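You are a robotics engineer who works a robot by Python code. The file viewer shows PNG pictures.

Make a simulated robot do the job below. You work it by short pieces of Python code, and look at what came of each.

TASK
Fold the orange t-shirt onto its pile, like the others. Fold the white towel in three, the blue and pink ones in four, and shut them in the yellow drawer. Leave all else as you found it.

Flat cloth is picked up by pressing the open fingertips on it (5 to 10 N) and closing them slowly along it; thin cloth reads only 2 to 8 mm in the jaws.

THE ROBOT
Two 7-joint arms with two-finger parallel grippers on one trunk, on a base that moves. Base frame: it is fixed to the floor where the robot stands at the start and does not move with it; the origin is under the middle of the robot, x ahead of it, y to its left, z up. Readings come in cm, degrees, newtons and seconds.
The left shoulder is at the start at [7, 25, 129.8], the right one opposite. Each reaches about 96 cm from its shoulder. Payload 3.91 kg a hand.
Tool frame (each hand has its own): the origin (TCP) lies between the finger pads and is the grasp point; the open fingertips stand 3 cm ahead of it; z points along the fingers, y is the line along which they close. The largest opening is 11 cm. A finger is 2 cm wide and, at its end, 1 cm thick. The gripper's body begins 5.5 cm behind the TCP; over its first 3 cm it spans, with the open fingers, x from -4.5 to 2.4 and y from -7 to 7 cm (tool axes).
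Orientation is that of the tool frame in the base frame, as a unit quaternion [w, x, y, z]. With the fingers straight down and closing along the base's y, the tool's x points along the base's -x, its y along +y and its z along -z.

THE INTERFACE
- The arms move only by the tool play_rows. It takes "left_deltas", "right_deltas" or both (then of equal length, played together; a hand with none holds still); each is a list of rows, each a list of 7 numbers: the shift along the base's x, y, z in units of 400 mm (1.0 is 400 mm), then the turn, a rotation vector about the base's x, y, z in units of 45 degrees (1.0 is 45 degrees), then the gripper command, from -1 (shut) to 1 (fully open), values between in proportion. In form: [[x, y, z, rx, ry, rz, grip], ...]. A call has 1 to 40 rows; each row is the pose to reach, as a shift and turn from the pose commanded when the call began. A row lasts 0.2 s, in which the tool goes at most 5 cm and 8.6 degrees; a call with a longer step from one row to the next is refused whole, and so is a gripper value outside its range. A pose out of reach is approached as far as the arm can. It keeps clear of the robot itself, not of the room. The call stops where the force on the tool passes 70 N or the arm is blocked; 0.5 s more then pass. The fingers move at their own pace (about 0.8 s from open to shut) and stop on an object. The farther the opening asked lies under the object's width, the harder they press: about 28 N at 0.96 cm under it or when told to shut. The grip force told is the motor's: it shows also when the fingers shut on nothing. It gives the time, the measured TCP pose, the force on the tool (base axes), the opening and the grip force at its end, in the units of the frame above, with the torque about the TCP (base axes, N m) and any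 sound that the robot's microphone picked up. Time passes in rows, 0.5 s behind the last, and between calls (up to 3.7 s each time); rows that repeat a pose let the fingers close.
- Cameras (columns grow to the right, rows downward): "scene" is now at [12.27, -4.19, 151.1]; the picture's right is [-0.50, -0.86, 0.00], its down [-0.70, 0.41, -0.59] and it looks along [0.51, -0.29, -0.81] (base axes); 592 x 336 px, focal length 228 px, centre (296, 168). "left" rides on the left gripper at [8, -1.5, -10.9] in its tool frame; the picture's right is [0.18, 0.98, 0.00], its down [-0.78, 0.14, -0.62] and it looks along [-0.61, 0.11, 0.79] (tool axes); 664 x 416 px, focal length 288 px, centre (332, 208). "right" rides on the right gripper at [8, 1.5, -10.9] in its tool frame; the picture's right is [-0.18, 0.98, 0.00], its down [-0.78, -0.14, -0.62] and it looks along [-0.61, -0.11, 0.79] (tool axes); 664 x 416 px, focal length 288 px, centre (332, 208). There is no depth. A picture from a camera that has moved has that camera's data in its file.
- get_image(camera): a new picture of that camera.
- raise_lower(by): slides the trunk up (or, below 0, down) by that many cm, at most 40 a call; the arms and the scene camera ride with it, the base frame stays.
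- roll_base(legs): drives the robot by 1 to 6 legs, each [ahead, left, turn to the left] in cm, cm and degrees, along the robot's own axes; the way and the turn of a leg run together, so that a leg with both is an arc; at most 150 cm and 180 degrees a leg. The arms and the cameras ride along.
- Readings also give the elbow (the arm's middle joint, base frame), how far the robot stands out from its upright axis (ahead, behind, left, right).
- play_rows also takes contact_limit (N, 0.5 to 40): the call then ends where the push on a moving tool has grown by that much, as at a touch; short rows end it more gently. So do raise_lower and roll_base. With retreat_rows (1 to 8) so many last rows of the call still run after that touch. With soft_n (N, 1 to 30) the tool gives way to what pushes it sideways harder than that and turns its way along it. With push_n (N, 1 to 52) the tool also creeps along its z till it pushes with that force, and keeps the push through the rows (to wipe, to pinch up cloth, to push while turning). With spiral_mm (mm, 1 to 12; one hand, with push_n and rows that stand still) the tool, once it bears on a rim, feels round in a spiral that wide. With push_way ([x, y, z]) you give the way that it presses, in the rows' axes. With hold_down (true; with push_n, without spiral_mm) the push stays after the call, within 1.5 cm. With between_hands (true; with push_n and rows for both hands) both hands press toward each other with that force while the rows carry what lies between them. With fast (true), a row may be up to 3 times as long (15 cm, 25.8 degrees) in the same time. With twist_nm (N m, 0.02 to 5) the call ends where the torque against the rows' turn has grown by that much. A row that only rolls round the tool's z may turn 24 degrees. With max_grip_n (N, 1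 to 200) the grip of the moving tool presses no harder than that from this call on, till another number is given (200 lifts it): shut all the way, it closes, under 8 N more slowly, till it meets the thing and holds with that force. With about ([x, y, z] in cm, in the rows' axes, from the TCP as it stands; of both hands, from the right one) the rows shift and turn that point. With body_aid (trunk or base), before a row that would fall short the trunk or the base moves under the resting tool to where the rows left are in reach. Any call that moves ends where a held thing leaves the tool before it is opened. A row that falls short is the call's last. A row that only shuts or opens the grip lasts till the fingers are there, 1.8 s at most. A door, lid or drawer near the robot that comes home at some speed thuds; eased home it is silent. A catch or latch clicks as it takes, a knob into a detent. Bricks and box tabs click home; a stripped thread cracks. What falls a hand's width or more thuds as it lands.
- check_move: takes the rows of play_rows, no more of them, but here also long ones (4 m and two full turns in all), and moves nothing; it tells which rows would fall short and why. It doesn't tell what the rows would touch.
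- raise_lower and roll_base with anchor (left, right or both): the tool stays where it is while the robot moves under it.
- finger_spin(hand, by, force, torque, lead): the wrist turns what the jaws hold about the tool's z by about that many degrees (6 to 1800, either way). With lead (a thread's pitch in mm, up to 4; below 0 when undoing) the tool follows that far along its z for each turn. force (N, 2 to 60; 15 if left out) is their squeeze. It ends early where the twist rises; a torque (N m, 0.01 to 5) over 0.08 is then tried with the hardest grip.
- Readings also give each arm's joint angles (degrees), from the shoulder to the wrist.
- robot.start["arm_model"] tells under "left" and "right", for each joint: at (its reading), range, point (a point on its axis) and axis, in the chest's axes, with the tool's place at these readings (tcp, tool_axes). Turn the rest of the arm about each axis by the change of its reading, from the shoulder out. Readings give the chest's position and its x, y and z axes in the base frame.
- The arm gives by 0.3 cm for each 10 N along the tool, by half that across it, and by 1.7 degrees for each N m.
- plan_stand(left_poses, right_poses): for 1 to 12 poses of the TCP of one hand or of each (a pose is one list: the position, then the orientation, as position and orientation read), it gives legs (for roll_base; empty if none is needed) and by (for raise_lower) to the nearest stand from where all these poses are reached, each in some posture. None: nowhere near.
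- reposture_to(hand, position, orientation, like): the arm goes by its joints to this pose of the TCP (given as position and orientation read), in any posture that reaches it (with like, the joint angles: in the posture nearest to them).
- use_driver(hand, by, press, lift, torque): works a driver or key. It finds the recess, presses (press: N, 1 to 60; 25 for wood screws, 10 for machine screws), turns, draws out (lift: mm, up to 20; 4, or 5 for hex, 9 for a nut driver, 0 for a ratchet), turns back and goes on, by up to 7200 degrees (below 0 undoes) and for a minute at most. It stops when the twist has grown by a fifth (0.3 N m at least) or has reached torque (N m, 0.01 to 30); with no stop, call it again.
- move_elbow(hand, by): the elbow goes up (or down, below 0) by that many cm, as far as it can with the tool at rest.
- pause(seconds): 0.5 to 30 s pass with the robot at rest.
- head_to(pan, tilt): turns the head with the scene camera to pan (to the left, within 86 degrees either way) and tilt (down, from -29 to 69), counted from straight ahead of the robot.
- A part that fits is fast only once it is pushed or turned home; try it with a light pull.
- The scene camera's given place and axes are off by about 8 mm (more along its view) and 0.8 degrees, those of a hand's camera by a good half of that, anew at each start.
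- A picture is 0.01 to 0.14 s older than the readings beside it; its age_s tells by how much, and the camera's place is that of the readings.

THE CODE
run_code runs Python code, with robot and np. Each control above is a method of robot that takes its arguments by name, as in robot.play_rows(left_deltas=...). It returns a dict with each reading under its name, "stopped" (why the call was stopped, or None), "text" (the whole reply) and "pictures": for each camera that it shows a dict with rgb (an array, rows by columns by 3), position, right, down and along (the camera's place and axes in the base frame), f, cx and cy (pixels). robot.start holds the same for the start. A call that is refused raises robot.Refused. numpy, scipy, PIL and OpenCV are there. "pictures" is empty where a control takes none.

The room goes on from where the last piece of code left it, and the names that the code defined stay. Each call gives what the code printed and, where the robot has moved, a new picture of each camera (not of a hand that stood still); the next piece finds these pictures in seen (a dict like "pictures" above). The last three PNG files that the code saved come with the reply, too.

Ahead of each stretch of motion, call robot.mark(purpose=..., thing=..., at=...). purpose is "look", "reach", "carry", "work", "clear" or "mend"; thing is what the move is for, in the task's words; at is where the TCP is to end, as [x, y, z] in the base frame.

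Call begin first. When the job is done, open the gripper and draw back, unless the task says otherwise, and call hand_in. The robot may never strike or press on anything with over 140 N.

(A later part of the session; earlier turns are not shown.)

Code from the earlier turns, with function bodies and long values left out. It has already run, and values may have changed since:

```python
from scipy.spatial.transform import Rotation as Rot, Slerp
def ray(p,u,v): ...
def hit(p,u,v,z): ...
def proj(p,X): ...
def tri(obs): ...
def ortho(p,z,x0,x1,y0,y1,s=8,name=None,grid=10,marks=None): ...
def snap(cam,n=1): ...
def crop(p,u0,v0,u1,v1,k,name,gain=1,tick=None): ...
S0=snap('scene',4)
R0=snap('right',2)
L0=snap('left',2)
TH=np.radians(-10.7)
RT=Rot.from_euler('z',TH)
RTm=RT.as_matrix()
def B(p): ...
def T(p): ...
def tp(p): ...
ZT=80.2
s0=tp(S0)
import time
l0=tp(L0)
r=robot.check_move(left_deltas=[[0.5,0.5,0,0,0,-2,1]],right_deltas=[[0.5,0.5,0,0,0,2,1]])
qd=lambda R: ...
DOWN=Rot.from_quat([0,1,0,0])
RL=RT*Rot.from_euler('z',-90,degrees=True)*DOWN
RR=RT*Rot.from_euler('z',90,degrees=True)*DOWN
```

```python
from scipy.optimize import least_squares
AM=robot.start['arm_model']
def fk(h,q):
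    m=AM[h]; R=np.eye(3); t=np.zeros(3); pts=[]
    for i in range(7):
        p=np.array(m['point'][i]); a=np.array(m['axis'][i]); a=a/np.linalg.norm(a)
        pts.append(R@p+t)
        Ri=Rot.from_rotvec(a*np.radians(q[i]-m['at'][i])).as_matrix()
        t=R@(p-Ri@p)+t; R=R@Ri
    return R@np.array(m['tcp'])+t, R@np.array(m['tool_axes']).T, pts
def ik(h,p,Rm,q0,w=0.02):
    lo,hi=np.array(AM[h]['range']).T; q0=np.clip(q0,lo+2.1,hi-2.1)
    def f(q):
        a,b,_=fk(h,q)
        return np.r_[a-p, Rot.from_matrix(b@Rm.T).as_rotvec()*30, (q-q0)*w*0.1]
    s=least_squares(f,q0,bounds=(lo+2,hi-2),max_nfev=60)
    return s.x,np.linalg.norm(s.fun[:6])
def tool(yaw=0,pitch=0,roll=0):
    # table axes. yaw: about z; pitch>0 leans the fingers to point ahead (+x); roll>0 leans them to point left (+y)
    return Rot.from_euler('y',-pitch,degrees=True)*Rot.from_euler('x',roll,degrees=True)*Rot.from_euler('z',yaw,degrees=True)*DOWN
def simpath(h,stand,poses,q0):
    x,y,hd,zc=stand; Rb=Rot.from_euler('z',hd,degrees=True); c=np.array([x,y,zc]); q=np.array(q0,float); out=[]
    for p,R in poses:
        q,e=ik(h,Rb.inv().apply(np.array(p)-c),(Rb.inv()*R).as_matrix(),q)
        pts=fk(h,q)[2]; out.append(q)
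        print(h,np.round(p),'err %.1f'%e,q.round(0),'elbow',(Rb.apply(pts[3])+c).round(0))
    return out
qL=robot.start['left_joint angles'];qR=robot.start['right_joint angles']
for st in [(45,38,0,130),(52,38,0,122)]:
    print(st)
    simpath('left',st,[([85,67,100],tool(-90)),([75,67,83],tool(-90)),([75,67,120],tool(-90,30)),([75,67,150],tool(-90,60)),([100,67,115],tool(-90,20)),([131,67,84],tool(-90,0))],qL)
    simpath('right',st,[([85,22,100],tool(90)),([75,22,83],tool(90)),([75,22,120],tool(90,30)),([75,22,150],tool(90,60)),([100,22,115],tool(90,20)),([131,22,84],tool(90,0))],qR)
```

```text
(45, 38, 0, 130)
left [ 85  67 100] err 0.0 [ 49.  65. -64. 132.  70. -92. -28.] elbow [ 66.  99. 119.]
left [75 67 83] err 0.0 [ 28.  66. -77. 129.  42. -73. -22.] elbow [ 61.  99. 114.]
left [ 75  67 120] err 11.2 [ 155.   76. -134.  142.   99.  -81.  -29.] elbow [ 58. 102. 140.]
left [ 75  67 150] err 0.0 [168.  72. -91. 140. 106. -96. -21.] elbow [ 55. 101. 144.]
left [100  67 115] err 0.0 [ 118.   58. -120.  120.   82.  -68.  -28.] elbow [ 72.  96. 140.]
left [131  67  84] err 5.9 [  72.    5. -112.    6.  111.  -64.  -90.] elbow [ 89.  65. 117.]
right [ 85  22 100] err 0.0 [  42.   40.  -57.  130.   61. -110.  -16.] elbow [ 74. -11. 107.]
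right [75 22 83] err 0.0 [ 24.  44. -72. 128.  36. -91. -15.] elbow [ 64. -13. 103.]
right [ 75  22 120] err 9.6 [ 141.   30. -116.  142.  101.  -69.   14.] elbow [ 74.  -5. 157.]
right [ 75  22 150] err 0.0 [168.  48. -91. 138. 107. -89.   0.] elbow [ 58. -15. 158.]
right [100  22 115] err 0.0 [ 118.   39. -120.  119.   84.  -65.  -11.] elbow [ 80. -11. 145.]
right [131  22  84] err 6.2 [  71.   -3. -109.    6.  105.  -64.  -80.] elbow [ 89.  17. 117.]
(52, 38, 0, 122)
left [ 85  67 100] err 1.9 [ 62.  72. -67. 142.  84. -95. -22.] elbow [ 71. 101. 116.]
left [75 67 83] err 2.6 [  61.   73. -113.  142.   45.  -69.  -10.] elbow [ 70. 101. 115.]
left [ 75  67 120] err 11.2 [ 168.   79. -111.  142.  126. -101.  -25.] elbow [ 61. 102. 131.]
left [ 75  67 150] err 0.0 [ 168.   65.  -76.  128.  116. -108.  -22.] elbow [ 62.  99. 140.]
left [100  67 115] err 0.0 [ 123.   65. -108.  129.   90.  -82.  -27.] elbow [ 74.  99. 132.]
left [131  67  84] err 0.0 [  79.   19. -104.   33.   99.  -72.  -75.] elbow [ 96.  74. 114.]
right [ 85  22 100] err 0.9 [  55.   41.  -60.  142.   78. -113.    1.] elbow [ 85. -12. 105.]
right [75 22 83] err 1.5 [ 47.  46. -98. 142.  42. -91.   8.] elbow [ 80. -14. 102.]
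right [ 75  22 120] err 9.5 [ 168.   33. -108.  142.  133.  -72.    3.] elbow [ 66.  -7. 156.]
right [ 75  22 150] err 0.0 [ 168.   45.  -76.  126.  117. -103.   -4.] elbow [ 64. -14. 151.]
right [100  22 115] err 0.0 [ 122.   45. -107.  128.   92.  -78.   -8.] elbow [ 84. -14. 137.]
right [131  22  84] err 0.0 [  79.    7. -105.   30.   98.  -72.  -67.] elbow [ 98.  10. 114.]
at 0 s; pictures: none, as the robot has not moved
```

```python
from scipy.interpolate import PchipInterpolator
st=dict(robot.start); GR={'left':11.0,'right':11.0}
def upd(r):
    global st
    st.update({k:v for k,v in r.items() if k!='pictures'}); return r
def pose(h):
    return T(st[h+'_position']), RT.inv()*Rot.from_quat(np.roll(st[h+'_orientation'],-1))
def stand():
    x,y,hd=st['robot x, y, heading']; p=T([x,y,0]); return np.array([p[0],p[1],hd-np.degrees(TH),st['chest position'][2]])
def rep(r=None):
    if r is not None and r.get('stopped'): print('STOPPED:',r['stopped'])
    if r is not None:
        ex=[l for l in r['text'].split('\n') if l.split(':')[0] not in robot.start]
        if ex: print('EXTRA',ex)
    for h in ('left','right'):
        p,R=pose(h); print(h[0].upper(),p.round(1),'z',R.apply([0,0,1]).round(2),'x',R.apply([1,0,0]).round(2),'F',T(st[h+'_contact_force']).round(1),'w',st[h+'_grip_width'],'gf',st[h+'_grip_force'],'elb',T(st[h+'_elbow']).round(0),'q',np.round(st[h+'_joint angles']).astype(int))
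    print('stand',stand().round(1),'t',st['time_s'],'out',st['stands out'])
def mark(purpose,thing,at): robot.mark(purpose=purpose,thing=thing,at=[float(x) for x in B(at).round(1)])
def gcmd(w): return float(np.clip(2*w/11-1,-1,1))
def plan(L=None,R=None,v=3.5,w=7.0,ease=True,hold=0,nmin=2):
    W={h:x for h,x in (('left',L),('right',R)) if x}
    n=max(len(x) for x in W.values()); K={}
    for h,x in W.items():
        p,Rr=pose(h); g=GR[h]; ks=[(p,Rr,g)]
        for i in range(n):
            e=x[min(i,len(x)-1)]
            if e is not None:
                if e[0] is not None: p=np.array(e[0],float)
                if len(e)>1 and e[1] is not None: Rr=e[1]
                if len(e)>2 and e[2] is not None: g=e[2]
            ks.append((p,Rr,g))
        K[h]=ks
    d=[max(max(np.linalg.norm(k[i+1][0]-k[i][0])/v,np.degrees((k[i+1][1]*k[i][1].inv()).magnitude())/w,abs(k[i+1][2]-k[i][2])/3,0.3) for k in K.values()) for i in range(n)]
    s=np.r_[0,np.cumsum(d)]; N=max(nmin,int(np.ceil(s[-1]+(2 if ease else 0))))
    while True:
        if ease and N>4:
            vel=np.minimum(1,np.minimum((np.arange(N)+.7)/2.5,(N-np.arange(N)-.3)/2.5)); tt=np.cumsum(vel)/vel.sum()*s[-1]
        else: tt=np.arange(1,N+1)/N*s[-1]
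        tt=np.minimum(tt,s[-1]); out={}; ok=True
        for h,k in K.items():
            Pp=PchipInterpolator(s,np.array([e[0] for e in k]))(tt); Rs=Slerp(s,Rot.concatenate([e[1] for e in k]))(tt); G=np.interp(tt,s,[e[2] for e in k])
            if np.linalg.norm(np.diff(np.vstack([k[0][0],Pp]),axis=0),axis=1).max()>4.85: ok=False
            RR_=Rot.concatenate([k[0][1]]+list(Rs))
            if np.degrees((RR_[1:]*RR_[:-1].inv()).magnitude()).max()>8.3: ok=False
            o=[(Pp[i],Rs[i],G[i]) for i in range(N)]; out[h]=o+[o[-1]]*hold
        if ok: return out
        N+=1
def torows(tr,base):
    p0,R0_=base
    return [[float(x) for x in np.r_[B(p-p0)/40, B((Rr*R0_.inv()).as_rotvec())/np.radians(45), gcmd(g)]] for p,Rr,g in tr]
def play(pl,check=True,dry=False,**kw):
    N=len(next(iter(pl.values()))); base={h:pose(h) for h in pl}
    if check or dry:
        idx=np.unique(np.linspace(0,N-1,min(N,40)).round().astype(int))
        c=robot.check_move(**{h+'_deltas':torows([pl[h][i] for i in idx],base[h]) for h in pl})
        if dry or c['text']!='every row is in reach':
            print('CHECK',N,'rows:',c['text'])
            if dry: return None
            raise RuntimeError('not in reach')
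    nc=-(-N//40); sz=-(-N//nc)
    for i in range(0,N,sz):
        r=upd(robot.play_rows(**{h+'_deltas':torows(pl[h][i:i+sz],base[h]) for h in pl},**kw))
        for h in pl: e=pl[h][min(i+sz,N)-1]; base[h]=(e[0],e[1]); GR[h]=e[2]
        if r['stopped']: break
    return r
def move(L=None,R=None,v=3.5,w=7.0,ease=True,hold=0,nmin=2,quiet=False,**kw):
    r=play(plan(L,R,v,w,ease,hold,nmin),**kw)
    if r is not None and (not quiet or r['stopped']): rep(r)
    return r
def leg(x,y,hd,frm=None):
    s=stand() if frm is None else frm; a=np.radians(s[2]); d=np.array([x-s[0],y-s[1]])
    d=np.array([[np.cos(a),np.sin(a)],[-np.sin(a),np.cos(a)]])@d; t=np.radians(hd-s[2])
    if abs(t)>1e-4: d=np.linalg.solve(np.array([[np.sin(t),np.cos(t)-1],[1-np.cos(t),np.sin(t)]])/t,d)
    return [float(d[0]),float(d[1]),float(hd-s[2])]
def drive(x,y,hd,**kw):
    r=upd(robot.roll_base(legs=[leg(x,y,hd)],**kw)); rep(r); return r
def rel(p,R,goal):
    # pose now, such that after driving to 'goal' it is (p,R)
    s=stand(); Q=Rot.from_euler('z',s[2]-goal[2],degrees=True)
    return Q.apply(np.array(p,float)-[goal[0],goal[1],0])+[s[0],s[1],0], Q*R
G1=(26,20,8)
pl_,Rl_=rel([73,66.5,96],tool(-90),G1); pr_,Rr_=rel([73,22.2,96],tool(90),G1)
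print(pl_,pr_)
mark('reach','orange t-shirt',[74.5,66.5,83])
t0=time.time()
move(L=[(pl_,Rl_,5)],R=[(pr_,Rr_,5)],v=4)
print(time.time()-t0)
```

```text
[45.00851619 48.61285532 96.        ] [46.94085505  4.35501911 96.        ]
EXTRA ["left joints allow a turn about the tool's z of: [110.0, -230.0]", "right joints allow a turn about the tool's z of: [180.0, -180.0]"]
L [44.9 48.6 96. ] z [-0. -0. -1.] x [-0.04  1.   -0.  ] F [ 0.  -0.1  0.1] w 5.1 gf 0.0 elb [ 11.  64. 120.] q [ 57  65 -70 105  74 -83 -60]
R [46.9  4.3 96.1] z [ 0. -0. -1.] x [ 0.04 -1.    0.  ] F [-0.2 -0.4  0.4] w 5.1 gf 0.0 elb [ 44. -32. 108.] q [  53   24  -71  111   59 -103   -4]
stand [1.000e-01 1.000e-01 1.050e+01 1.298e+02] t 4.5 out [59.0, 29.0, 69.0, 47.0]
1.2181367874145508
at 5 s; pictures: scene, right, left
```

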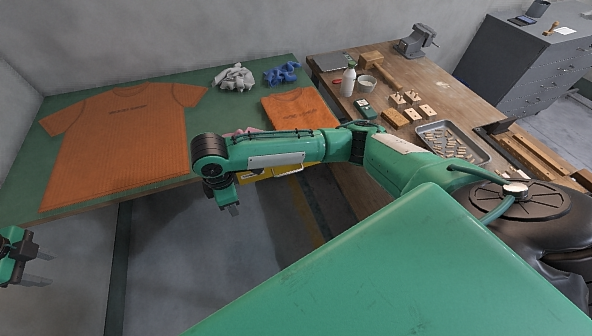

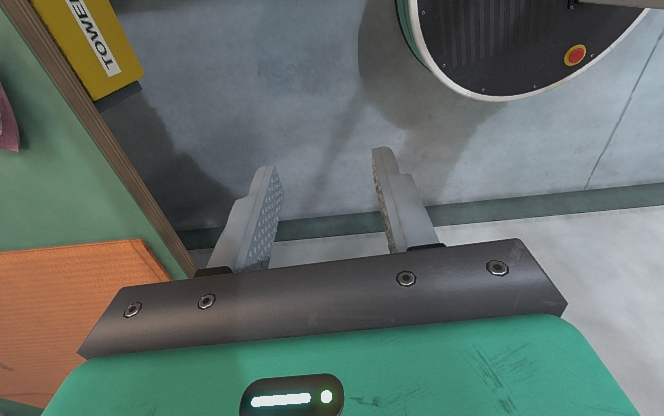

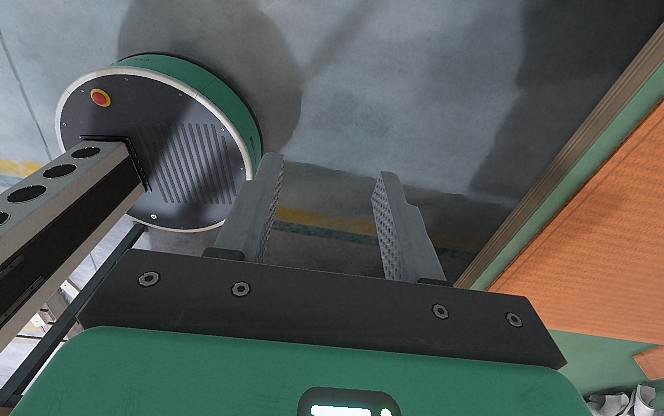

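```python
np.set_printoptions(suppress=True,linewidth=200)
l1=tp(seen['left']); r1=tp(seen['right'])
for z in (20,25,30):
    pts=np.array([hit(seen['left'],u,v,z)[:2] for u,v in [(55,125),(80,78),(125,67),(200,96),(252,165),(190,231)]])
    f=least_squares(lambda c:np.linalg.norm(pts-c[:2],axis=1)-c[2],[0,0,28]).x
    print(z,f.round(1),[hit(seen['left'],u,v,z).round(1)[:2] for u,v in [(82,140),(126,140),(144,187)]])
print('hemR',tri([(s0,189.3,173.6),(r1,141.5,239)]))
crop(r1,0,180,240,416,4,'a.png'); crop(l1,430,40,664,416,3,'b.png')
print(hit(r1,141.5,239,ZT))
```

```text
20 [-4.5 -4.2 31.1] [array([-27. ,   4.2]), array([-12.7,   4.8]), array([-13.6, -13.6])]
25 [-1.2 -1.2 29.3] [array([-22.4,   6.7]), array([-8.9,  7.3]), array([ -9.8, -10.1])]
30 [ 2.1  1.8 27.5] [array([-17.8,   9.2]), array([-5.2,  9.7]), array([-6. , -6.6])]
hemR (array([75.15595345, 20.42000867, 77.78469443]), [array([ 0.1, -2. ]), array([ 6.5, -1.4])])
[73.69149945 18.53657241 80.2       ]
at 5 s; pictures: a.png, b.png
```

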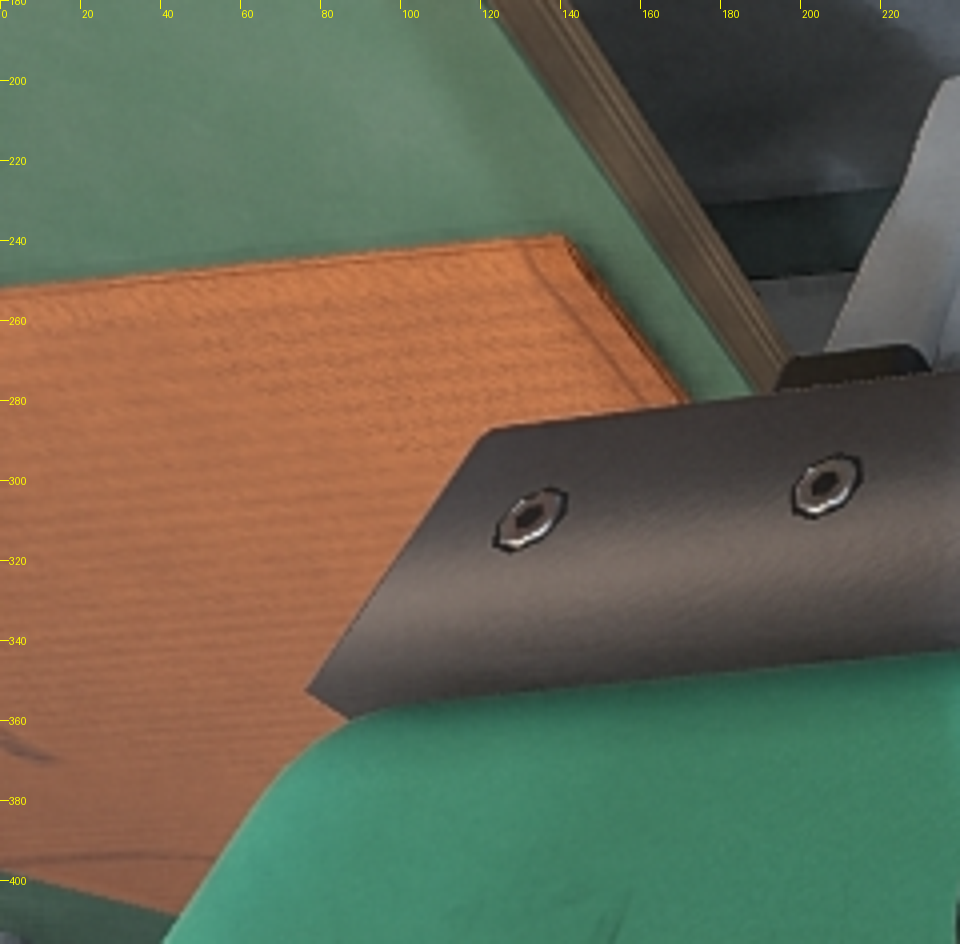

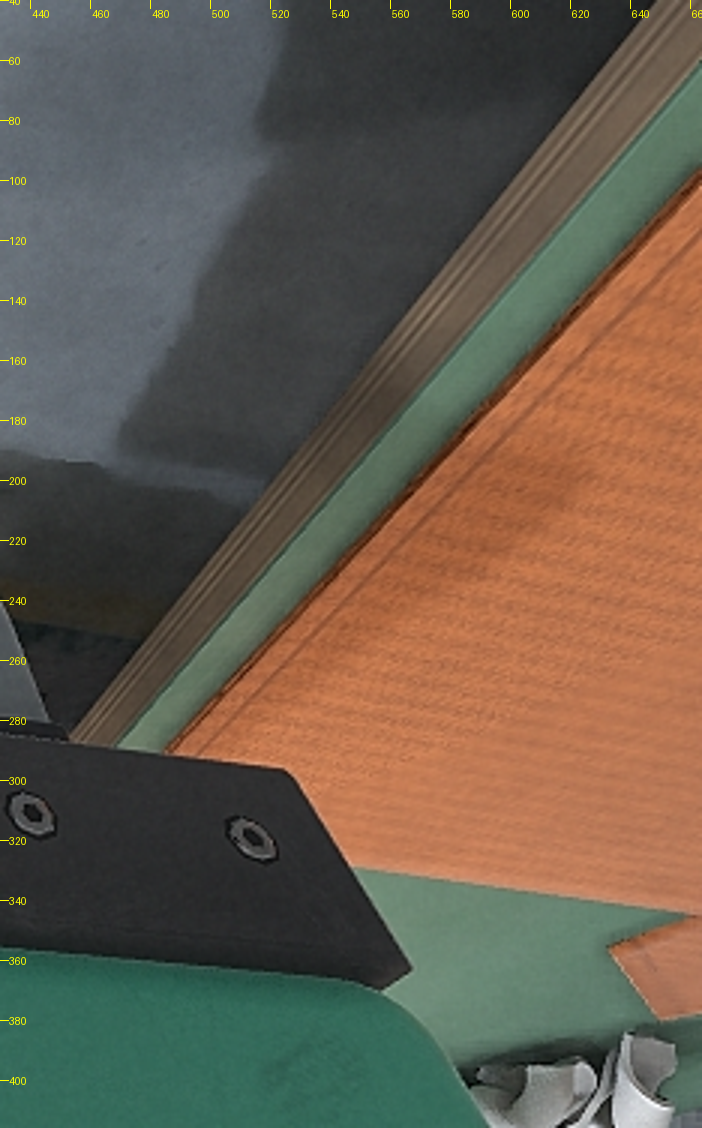

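```python
VIEWS={'S0':S0,'R0':R0,'L0':L0,'S1':seen['scene'],'R1':seen['right'],'L1':seen['left']}
mark('reach','orange t-shirt',[73,60.6,96])
drive(28,12,10.5)
r=upd(robot.head_to(pan=5,tilt=52)); print(r['head pan, tilt'])
```

```text
L [72.9 60.9 96. ] z [-0. -0. -1.] x [-0.05  1.   -0.  ] F [-0.2  0.1 -0.1] w 5.1 gf 0.2 elb [ 39.  76. 120.] q [ 57  65 -70 105  74 -83 -60]
R [75.  16.6 96.1] z [-0. -0. -1.] x [ 0.04 -1.    0.  ] F [ 0.3 -0.6  0.4] w 5.1 gf 0.0 elb [ 72. -20. 108.] q [  53   24  -71  111   59 -103   -4]
stand [ 28.4  12.3  10.8 129.8] t 7.2 out [59.0, 29.0, 69.0, 47.0]
[5.0, 52.0]
at 9 s; pictures: scene, right, left
```

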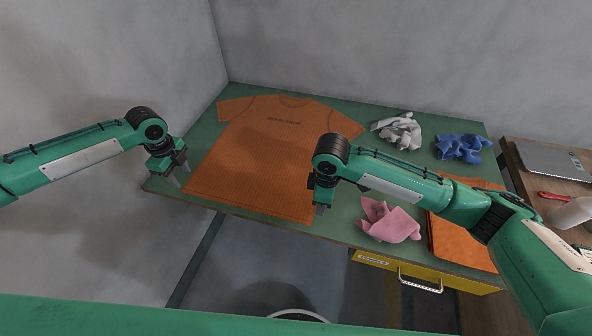

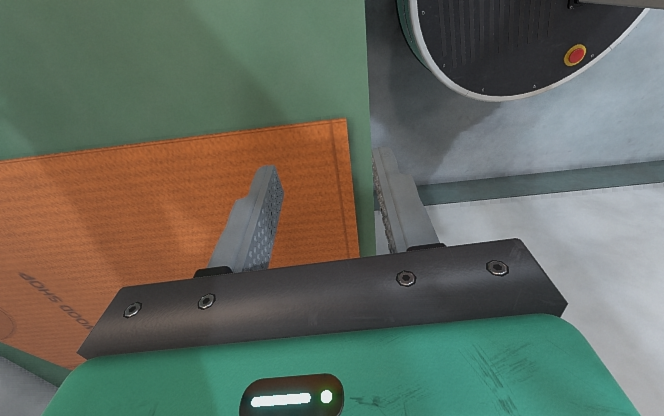

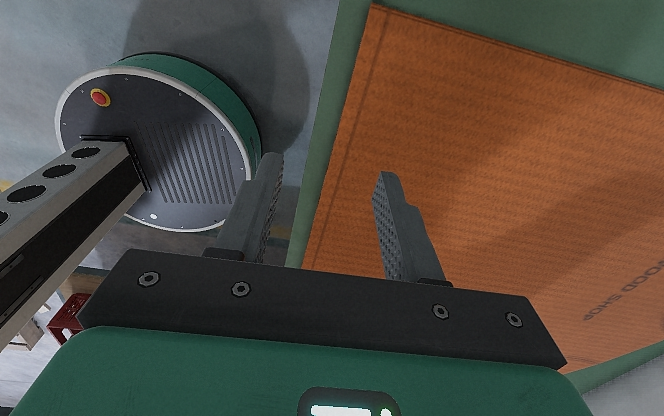

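```python
VIEWS.update({'S2':snap('scene',4),'R2':seen['right'],'L2':seen['left']})
s2,r2,l2=[tp(VIEWS[k]) for k in ('S2','R2','L2')]
for z in (79,80,80.5,81):
    print(z,'R',hit(r2,346.5,118.5,z).round(1),hit(r1,141.5,239,z).round(1),'L',hit(l2,373,5,z).round(1),'edge',hit(r2,367,20,z).round(1),hit(r2,376,250,z).round(1),hit(l2,340,0,z).round(1),hit(l2,286,265,z).round(1))
print(tri([(r2,346.5,118.5),(r1,141.5,239)]))
ortho(s2,ZT,55,155,-65,95,9,'o.png')
# where the fingertips should appear
for h,p in (('left',l2),('right',r2)):
    P_,R_=pose(h); print(h,[proj(p,P_+R_.apply([a,b*2.55,3])).round(1) for a in (1,-1) for b in (-1,1)])
crop(l2,220,120,460,280,4,'a.png',1.5); crop(r2,220,110,460,270,4,'b.png',1.2)
```

```text
79 R [73.9 19.1 79. ] [74.9 19.5 79. ] L [74.5 68.1 79. ] edge [71.4 11.1 79. ] [71.8 38.2 79. ] [71.9 67.9 79. ] [71.8 35.5 79. ]
80 R [73.9 18.7 80. ] [73.9 18.7 80. ] L [74.4 68.2 80. ] edge [71.5 11.  80. ] [71.8 37.1 80. ] [71.8 67.9 80. ] [71.8 36.7 80. ]
80.5 R [73.9 18.5 80.5] [73.4 18.3 80.5] L [74.3 68.2 80.5] edge [71.5 11.  80.5] [71.9 36.6 80.5] [71.8 67.9 80.5] [71.8 37.3 80.5]
81 R [73.9 18.3 81. ] [72.9 17.9 81. ] L [74.3 68.2 81. ] edge [71.5 10.9 81. ] [71.9 36.1 81. ] [71.8 67.9 81. ] [71.7 37.9 81. ]
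(array([73.8828666, 18.686247 , 80.0162252]), [array([-0.,  0.]), array([-0., -0.])])
left [array([285.9, 144.9]), array([379.8, 160.4]), array([283. , 176.9]), array([370.2, 190.2])]
right [array([283.8, 162.8]), array([377.8, 147.5]), array([293.3, 192.5]), array([380.7, 179.4])]
at 9 s; pictures: o.png, a.png, b.png
```

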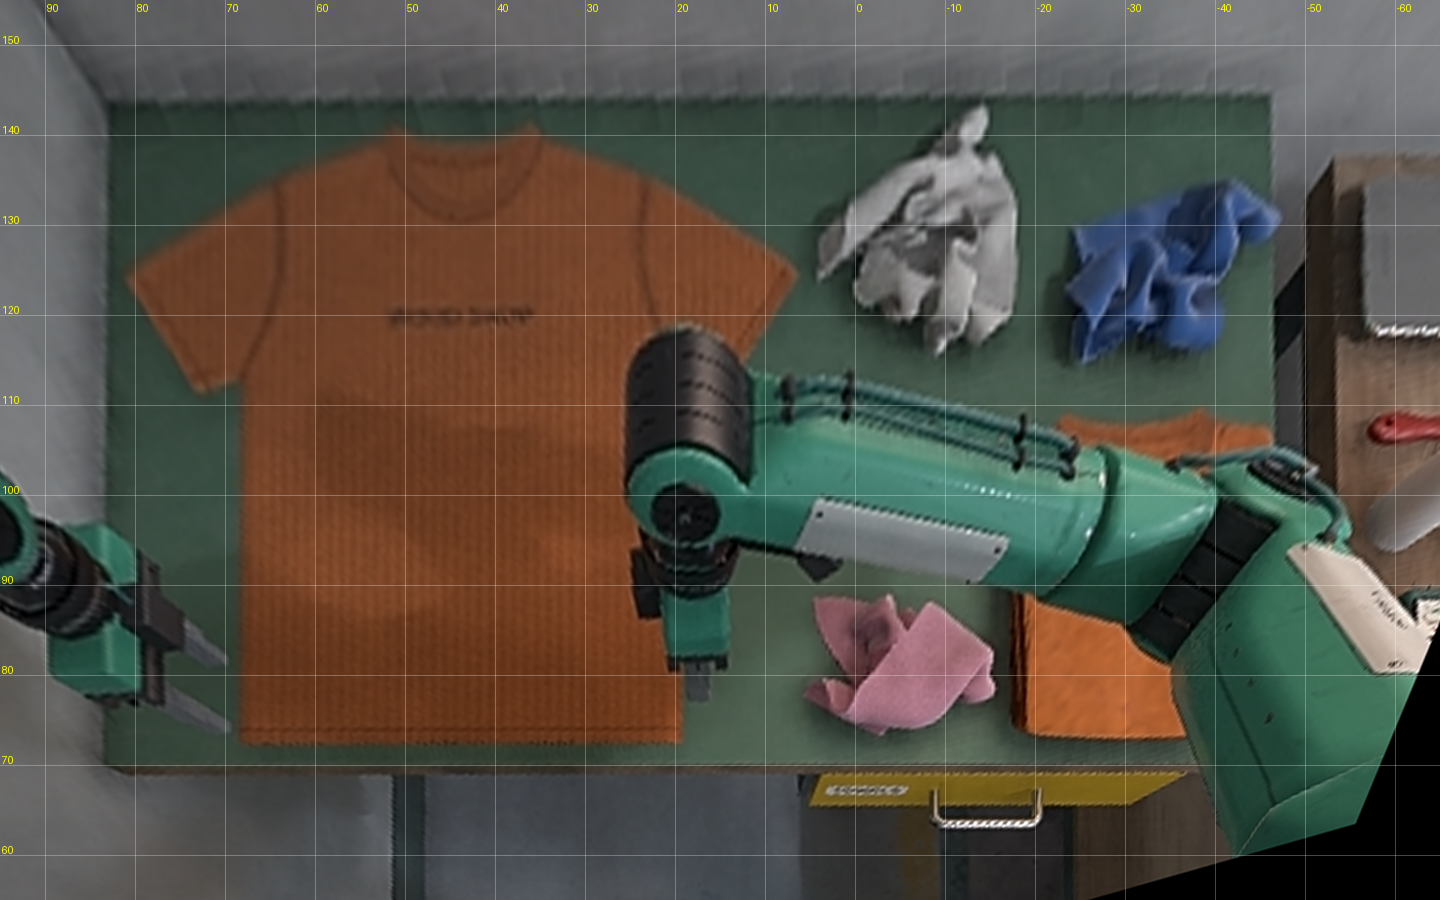

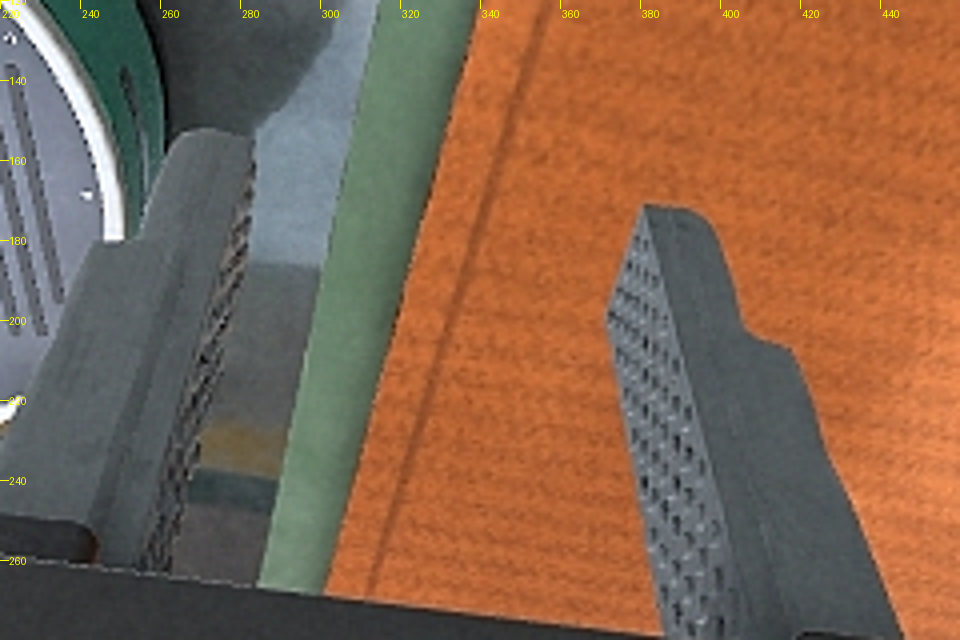

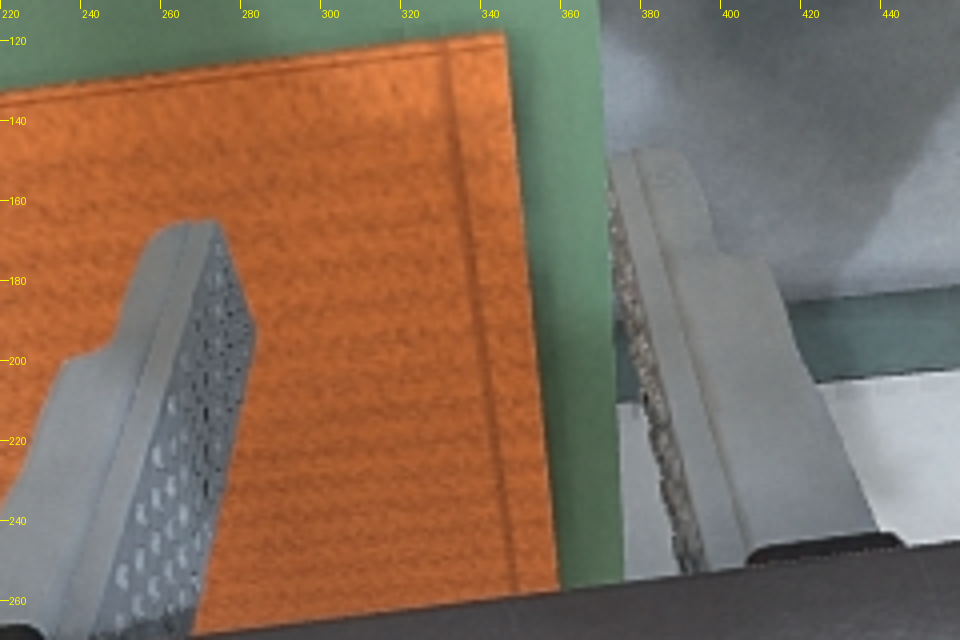

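```python
crop(s2,130,70,380,235,6,'a.png',1.3,10); crop(s2,330,95,520,305,6,'b.png',1.2,10); crop(r1,0,0,200,160,5,'c.png',1.2,10)
```

```text
at 9 s; pictures: a.png, b.png, c.png
```

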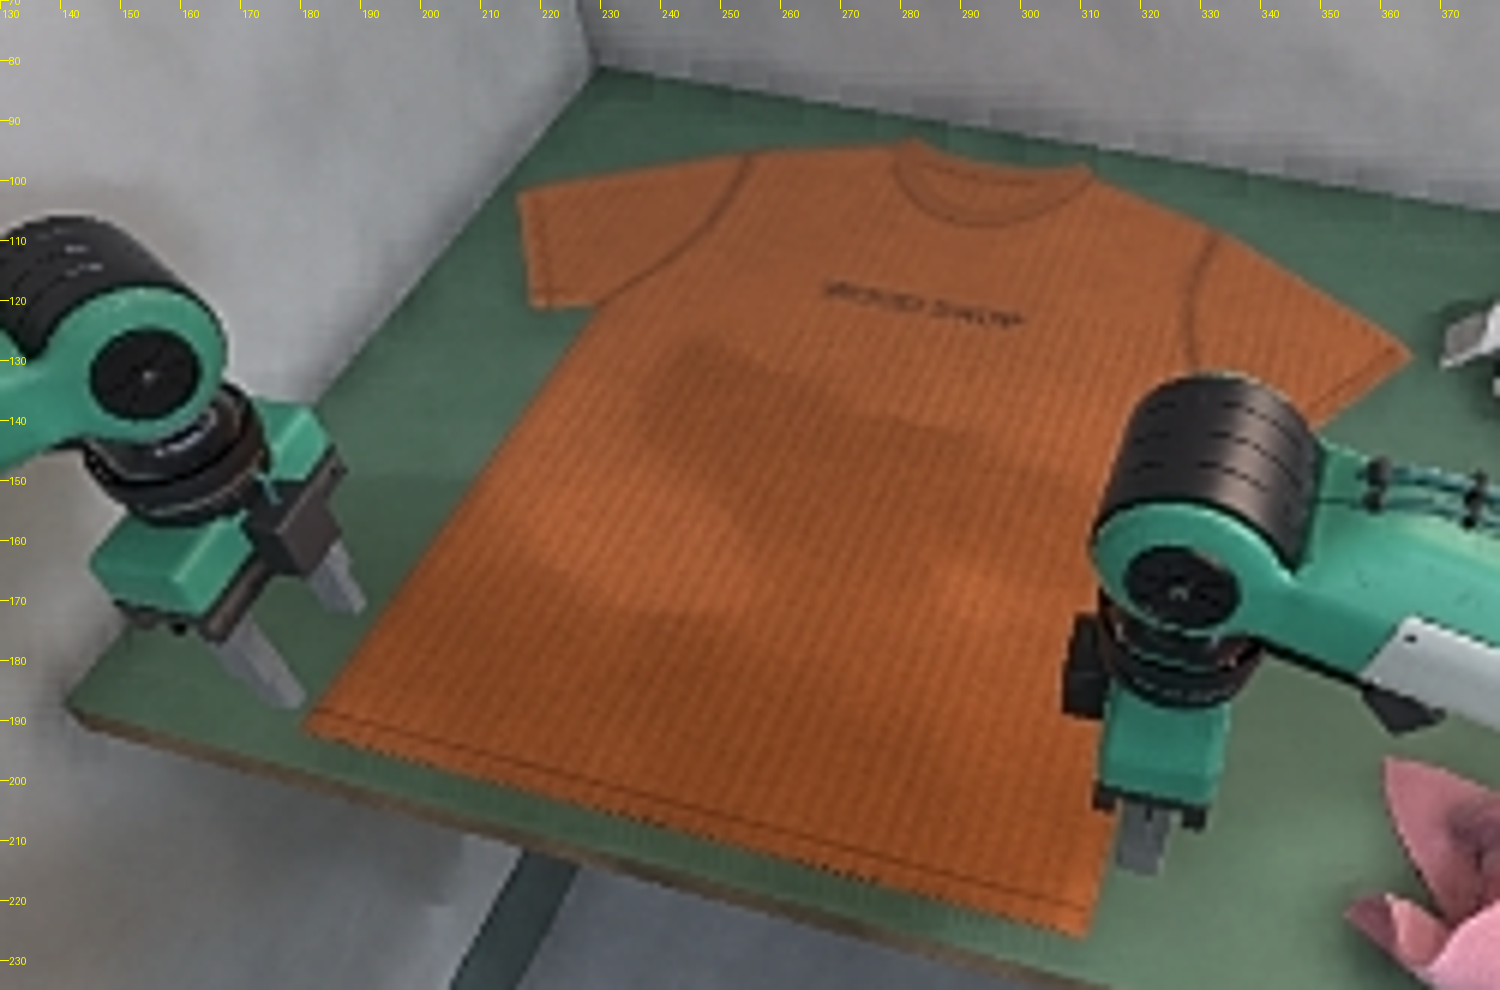

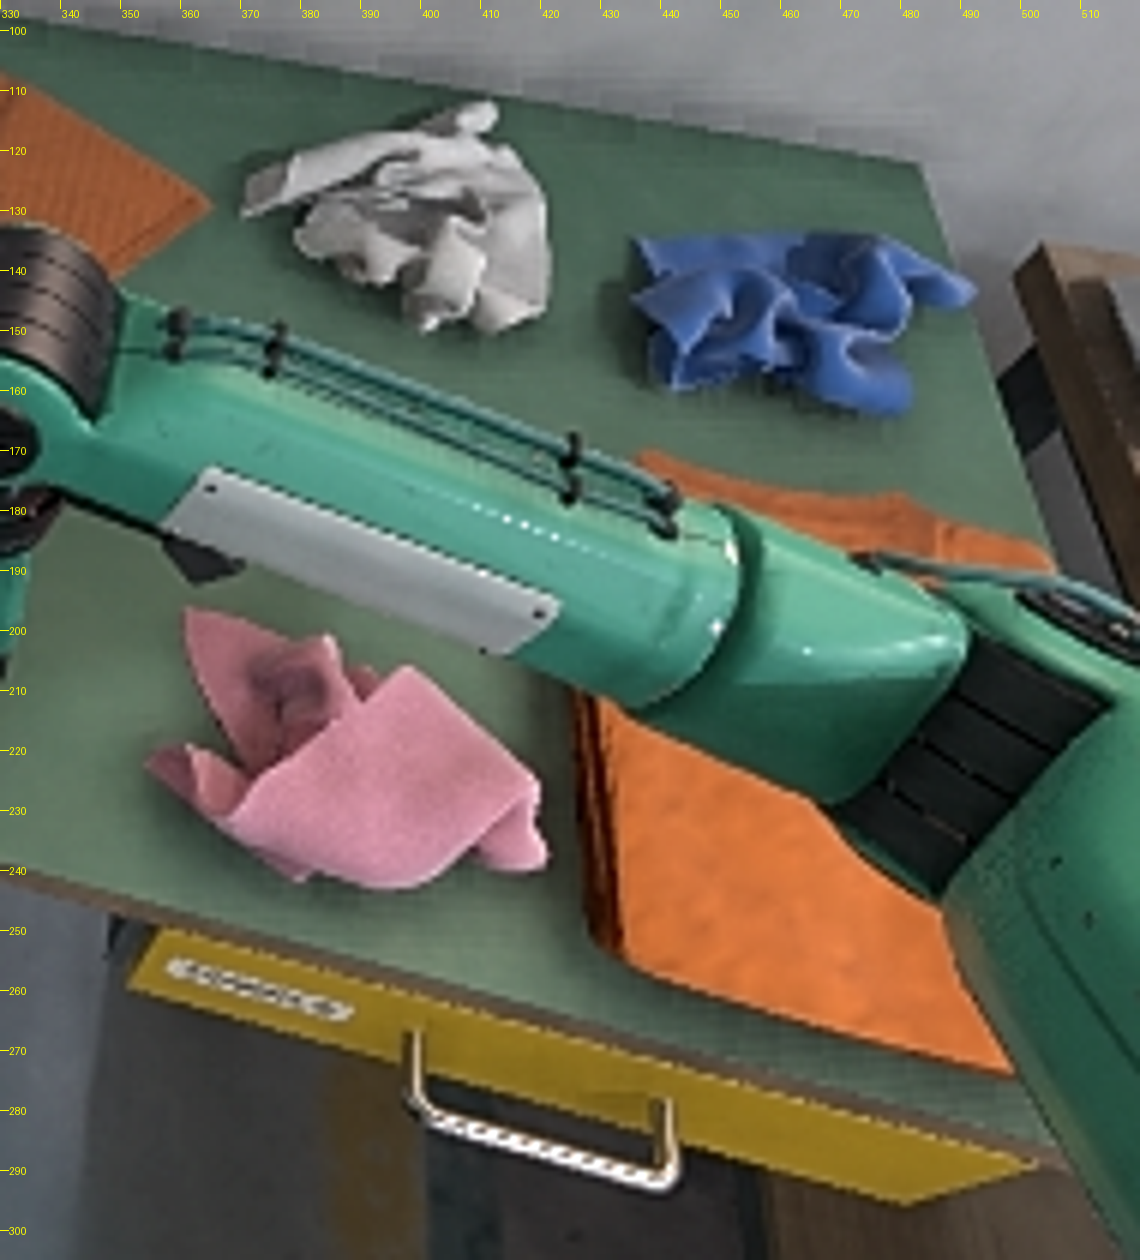

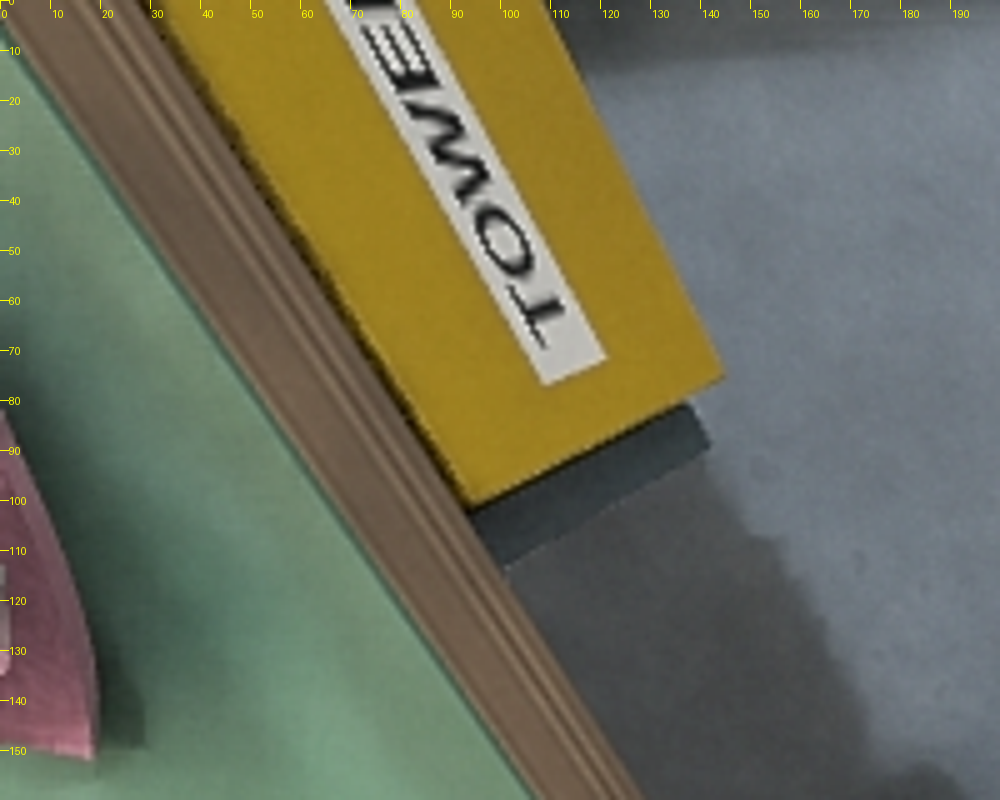

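```python
V={k:tp(v) for k,v in VIEWS.items()}
OBS={
'hemL':[('S0',37,213.5),('S2',180.3,191.8),('L2',373,5)],
'hemR':[('S0',189.3,173.6),('S2',311.3,225.8),('R2',346.5,118.5),('R1',141.5,239)],
'slL1':[('S0',38,121.7),('S2',216,102.2)],
'slL2':[('S0',51.5,137),('S2',218.4,120.7)],
'slR1':[('S0',207.8,88),('S2',365.5,129.2),('L1',650.5,380)],
'slR2':[('S0',194,107.5),('L1',632.7,355.7)],
'nkL':[('S0',114.5,87.2),('S2',282.3,93)],
'nkR':[('S0',147,81.7),('S2',311,97.2)],
'tabFL':[('S0',45,97),('S2',230,80.6)],
'tabFR':[('S0',292,53),('S2',483.2,122.2)],
'drBL':[('S0',239.6,185.6),('S2',351,259.5),('R1',145,75.3)],
'drBR':[('S0',329.3,160),('S2',481,296),('R0',268.5,246.5)],
'drTL':[('R0',603.5,311),('R1',94,101.5)],
'pink':[('S0',221.6,135.4),('S2',361,196),('R1',19,152)],
}
flat=['hemL','hemR','slL1','slL2','slR1','slR2','nkL','nkR']
TIPS=[]
for h,k,o in (('left','L2',[((1,-1),(283,154)),((1,1),(381,171)),((-1,1),(371.5,200))]),('right','R2',[((1,-1),(274,165)),((1,1),(371.5,149)),((-1,-1),(283.7,191.5))])):
    P_,R_=pose(h)
    for (a,b),uv in o: TIPS.append((k,P_+R_.apply([a,b*2.55,3]),uv,0.7))
P_,R_=pose('left'); TIPS+= [('S2',P_+R_.apply([0,-3.05,3]),(178,187.3),1.5),('S2',P_+R_.apply([0,3.05,3]),(188.8,170.7),1.5)]
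P_,R_=pose('right'); TIPS+= [('S2',P_+R_.apply([0,3.4,3]),(319.8,215.3),1.5)]
EDGE=[('S0',0,230),('S0',230,168),('S0',310,146.3),('S2',141,187.5),('S2',315,234.3),('S2',450,274),('R0',590,336),('R0',660,336.5),('L0',2,342.5),('L0',55,350.5),('R2',368,20),('R2',376,250),('L2',340,0),('L2',286,265),('R1',0,6),('R1',186,277),('L1',469,289),('L1',663,61)]
def corr(p,c):
    A=np.array([p['right'],p['down'],p['along']],float).T; U,_,Wt=np.linalg.svd(A); A=U@Wt
    A2=A@Rot.from_rotvec(np.radians(c[3:])).as_matrix(); q=dict(p)
    q['position']=np.array(p['position'])+A@c[:3]; q['right'],q['down'],q['along']=A2.T; return q
names=list(OBS); X0=np.array([tri([(V[k],u,v) for k,u,v in OBS[n]])[0] for n in names])
def res(x,show=False):
    C={'S':x[:6],'L':x[6:12],'R':x[12:18]}; zt,xe,ke=x[18:21]; X=x[21:].reshape(-1,3)
    W={k:corr(v,C[k[0]]) for k,v in V.items()}; r=[]
    for i,n in enumerate(names):
        for k,u,v in OBS[n]:
            e=proj(W[k],X[i])-[u,v]; r+=list(e/(0.6 if k[0]=='S' else 2.0))
            if show: print(n,k,e.round(1),end=' | ')
        if n in flat: r.append((X[i,2]-zt-0.4)/0.1)
        if n.startswith('tab'): r.append((X[i,2]-zt)/0.1)
        if show: print(X[i].round(1))
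    for k,Xp,uv,sg in TIPS:
        e=proj(W[k],Xp)-uv; r+=list(e/sg)
        if show: print('tip',k,e.round(1))
    for k,u,v in EDGE:
        q=hit(W[k],u,v,zt); r.append((q[0]-xe-ke*q[1])/0.3)
    r+=list(x[:3]/0.6)+list(x[3:6]/0.6)+list(x[6:9]/0.35)+list(x[9:12]/0.35)+list(x[12:15]/0.35)+list(x[15:18]/0.35)
    return np.array(r)
sol=least_squares(res,np.r_[np.zeros(18),79.6,71.5,0,X0.ravel()],loss='soft_l1'); x=sol.x
res(x,True); print(x[:21].round(3))
CAL={'scene':x[:6],'left':x[6:12],'right':x[12:18]}
def cam(name,p=None,n=0):
    if p is None: p=snap(name,n) if n else seen[name]
    return corr(tp(p),CAL[name])
```

```text
hemL S0 [ 0.4 -0.1] | hemL S2 [ 0.1 -0.5] | hemL L2 [-1.3 -1.3] | [74.2 68.4 79.6]
hemR S0 [-0.1 -0.1] | hemR S2 [-0.1  0.6] | hemR R2 [-1.4 -0.2] | hemR R1 [-0.   0.2] | [73.6 18.9 79.5]
slL1 S0 [-0.2  0.2] | slL1 S2 [ 0.3 -0.1] | [126.6  81.1  79.5]
slL2 S0 [-0.3 -0. ] | slL2 S2 [0.5 0.2] | [113.6  73.1  79.5]
slR1 S0 [-0.1  0.1] | slR1 S2 [0.2 0.1] | slR1 L1 [0.8 0.2] | [126.1   5.5  79.5]
slR2 S0 [-0.2 -0.1] | slR2 L1 [-0.6  0.6] | [112.8  13.7  79.5]
nkL S0 [0.1 0.2] | nkL S2 [-0.1 -0.3] | [143.4  51.   79.5]
nkR S0 [ 0.  -0.3] | nkR S2 [-0.1  0.2] | [143.3  35.2  79.5]
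tabFL S0 [-0.  -0.1] | tabFL S2 [0.  0.1] | [147.3  83.5  79.1]
tabFR S0 [-0.1 -0.4] | tabFR S2 [-0.   0.3] | [146.1 -47.8  79.1]
drBL S0 [ 0.5 -0. ] | drBL S2 [ 0.2 -0.2] | drBL R1 [1.2 1.6] | [71.5  2.7 65.1]
drBR S0 [ 0.3 -0. ] | drBR S2 [ 0.1 -0.1] | drBR R0 [ 1.6 -0.5] | [ 71.2 -40.4  64.9]
drTL R0 [ 0.1 -0.1] | drTL R1 [-0.1  0. ] | [71.8  2.6 75.4]
pink S0 [-0.4  1.7] | pink S2 [-2.5  0.2] | pink R1 [-82.2  -1.8] | [90.9  4.7 77.4]
tip L2 [0.9 0.4]
tip L2 [-0.1 -0.9]
tip L2 [-0.5  0.2]
tip R2 [ 0.2 -0.4]
tip R2 [-1.2 -0.4]
tip R2 [1.1 3.4]
tip S2 [-1.3 -2.3]
tip S2 [-1.9 -1.1]
tip S2 [ 0.9 -0.3]
[ 0.367 -0.184  0.709  0.279  0.214  0.44   0.07  -0.572  0.496  0.085 -0.176 -0.057  0.443 -0.171  0.385 -0.094 -0.036  0.217 79.139 71.101  0.01 ]
at 9 s; pictures: none, as the robot has not moved
```

```python
def still(hands,ws,**kw):
    d={h+'_deltas':[[0,0,0,0,0,0,gcmd(w if w is not None else GR[h])] for w in ws] for h in hands}
    r=upd(robot.play_rows(**d,**kw))
    for h in hands:
        if ws[-1] is not None: GR[h]=ws[-1]
    return r
mark('reach','orange t-shirt',[77.5,67,82.6])
move(L=[([76.8,66.3,89],tool(-90),5),([77.5,67.0,83.8],tool(-90),5)],R=[([76.5,19.8,89],tool(90),5),([76.9,20.3,83.8],tool(90),5)],v=3.5)
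r=still(['left','right'],[None]*7,push_n=7); rep(r)
```

```text
EXTRA ["left joints allow a turn about the tool's z of: [90.0, -250.0]", "right joints allow a turn about the tool's z of: [220.0, -180.0]"]
L [77.5 67.1 83.7] z [ 0. -0. -1.] x [ 0.  1. -0.] F [-0.  -0.5 -0.4] w 5.1 gf 0.1 elb [ 43.  73. 115.] q [ 51  56 -72  81  71 -71 -77]
R [76.9 20.3 83.7] z [-0.  0. -1.] x [-0. -1. -0.] F [-0.3 -0.5  0.4] w 5.1 gf 0.0 elb [ 70. -16. 104.] q [ 47  18 -77  94  50 -90  -8]
stand [ 28.4  12.3  10.8 129.8] t 10.5 out [65.0, 29.0, 65.0, 43.0]
EXTRA ['left_mean force: [-0.06, 0.19, 4.22]', 'right_mean force: [0.19, -0.43, 3.86]', "left joints allow a turn about the tool's z of: [90.0, -330.0]", "right joints allow a turn about the tool's z of: [220.0, -180.0]"]
L [77.6 67.  83.1] z [-0. -0. -1.] x [ 0.  1. -0.] F [-0.3  0.   7.2] w 5.0 gf 0.0 elb [ 43.  73. 115.] q [ 50  55 -72  80  71 -71 -77]
R [76.9 20.3 83.1] z [-0.  0. -1.] x [-0. -1. -0.] F [ 0.5 -0.8  6.8] w 5.0 gf 0.0 elb [ 70. -16. 104.] q [ 47  18 -77  93  50 -89  -9]
stand [ 28.4  12.3  10.8 129.8] t 12.0 out [65.0, 29.0, 64.0, 43.0]
at 12 s; pictures: scene, right, left
```

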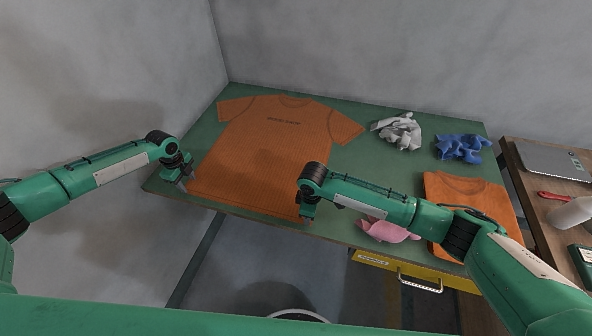

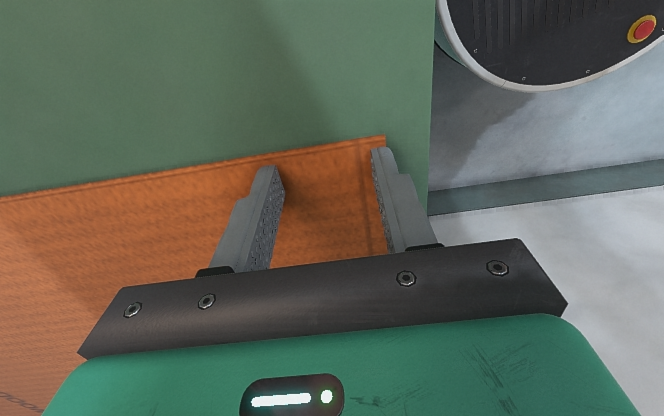

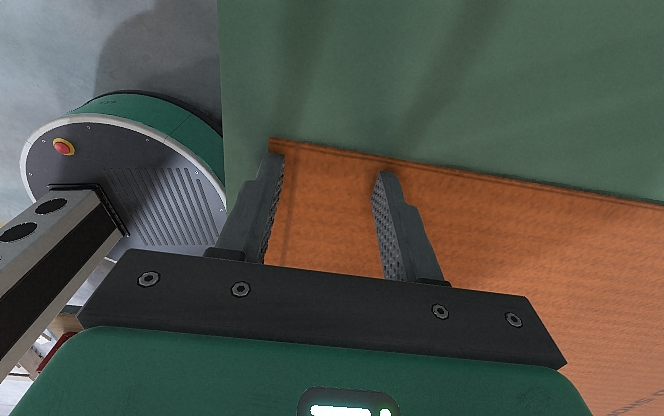

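```python
mark('work','orange t-shirt',[77.5,67,83.1])
r=still(['left','right'],list(np.linspace(4.4,0,8))+[0,0],push_n=7); rep(r)
```

```text
EXTRA ['left_mean force: [-0.8, -0.11, 7.17]', 'right_mean force: [-0.67, -0.49, 6.91]', "left joints allow a turn about the tool's z of: [90.0, -330.0]", "right joints allow a turn about the tool's z of: [220.0, -180.0]"]
L [77.6 67.  83.1] z [-0.  0. -1.] x [0. 1. 0.] F [-1.  -1.2  8.2] w 0.78 gf 5.5 elb [ 43.  73. 115.] q [ 50  56 -72  80  71 -71 -77]
R [76.8 20.4 83.1] z [ 0.  0. -1.] x [-0. -1. -0.] F [-0.6 -0.6  6.1] w 0.48 gf 8.9 elb [ 70. -16. 104.] q [ 47  18 -77  94  49 -90  -8]
stand [ 28.4  12.3  10.8 129.8] t 25.1 out [65.0, 29.0, 64.0, 43.0]
at 25 s; pictures: scene, right, left
```

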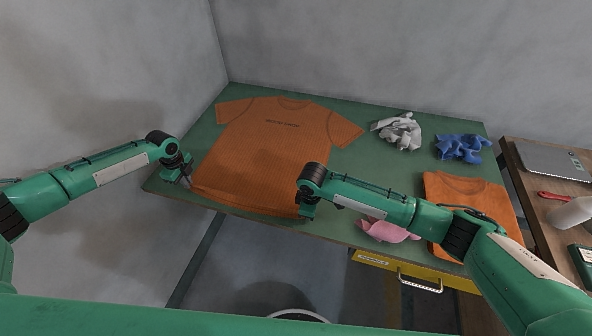

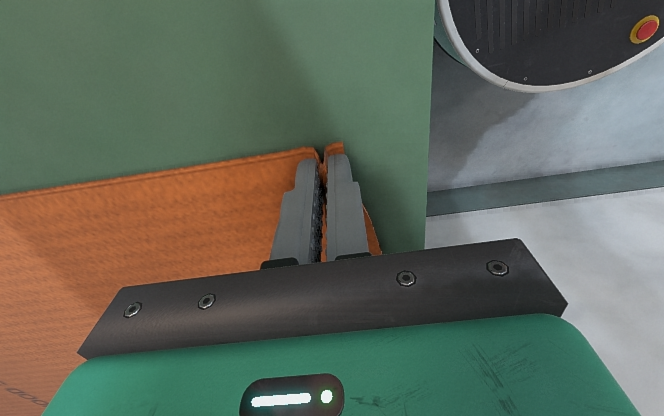

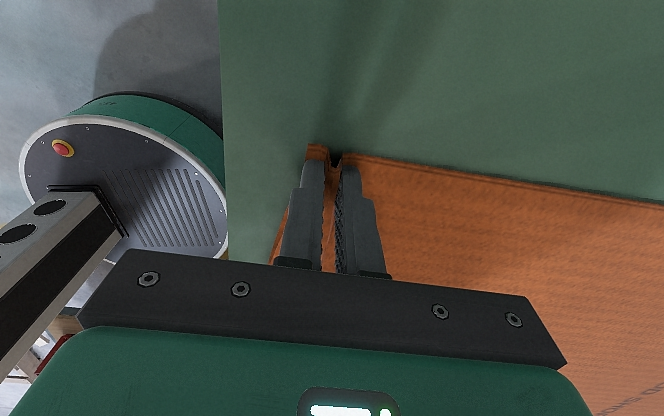

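```python
mark('work','orange t-shirt',[77.5,67,103])
t0=time.time(); r=upd(robot.raise_lower(by=20)); rep(r); print(time.time()-t0)
```

```text
L [ 77.6  67.  102.8] z [-0.  0. -1.] x [0. 1. 0.] F [ 0.3 -0.9  0. ] w 0.68 gf 3.1 elb [ 43.  73. 135.] q [ 50  56 -72  80  70 -71 -77]
R [ 76.9  20.4 102.7] z [ 0.  0. -1.] x [-0. -1. -0.] F [-0.2  0.3 -0.4] w 0.48 gf 8.5 elb [ 70. -16. 124.] q [ 46  18 -77  93  49 -89  -8]
stand [ 28.4  12.3  10.8 149.8] t 28.2 out [65.0, 29.0, 65.0, 43.0]
12.201304197311401
at 28 s; pictures: scene, right, left
```

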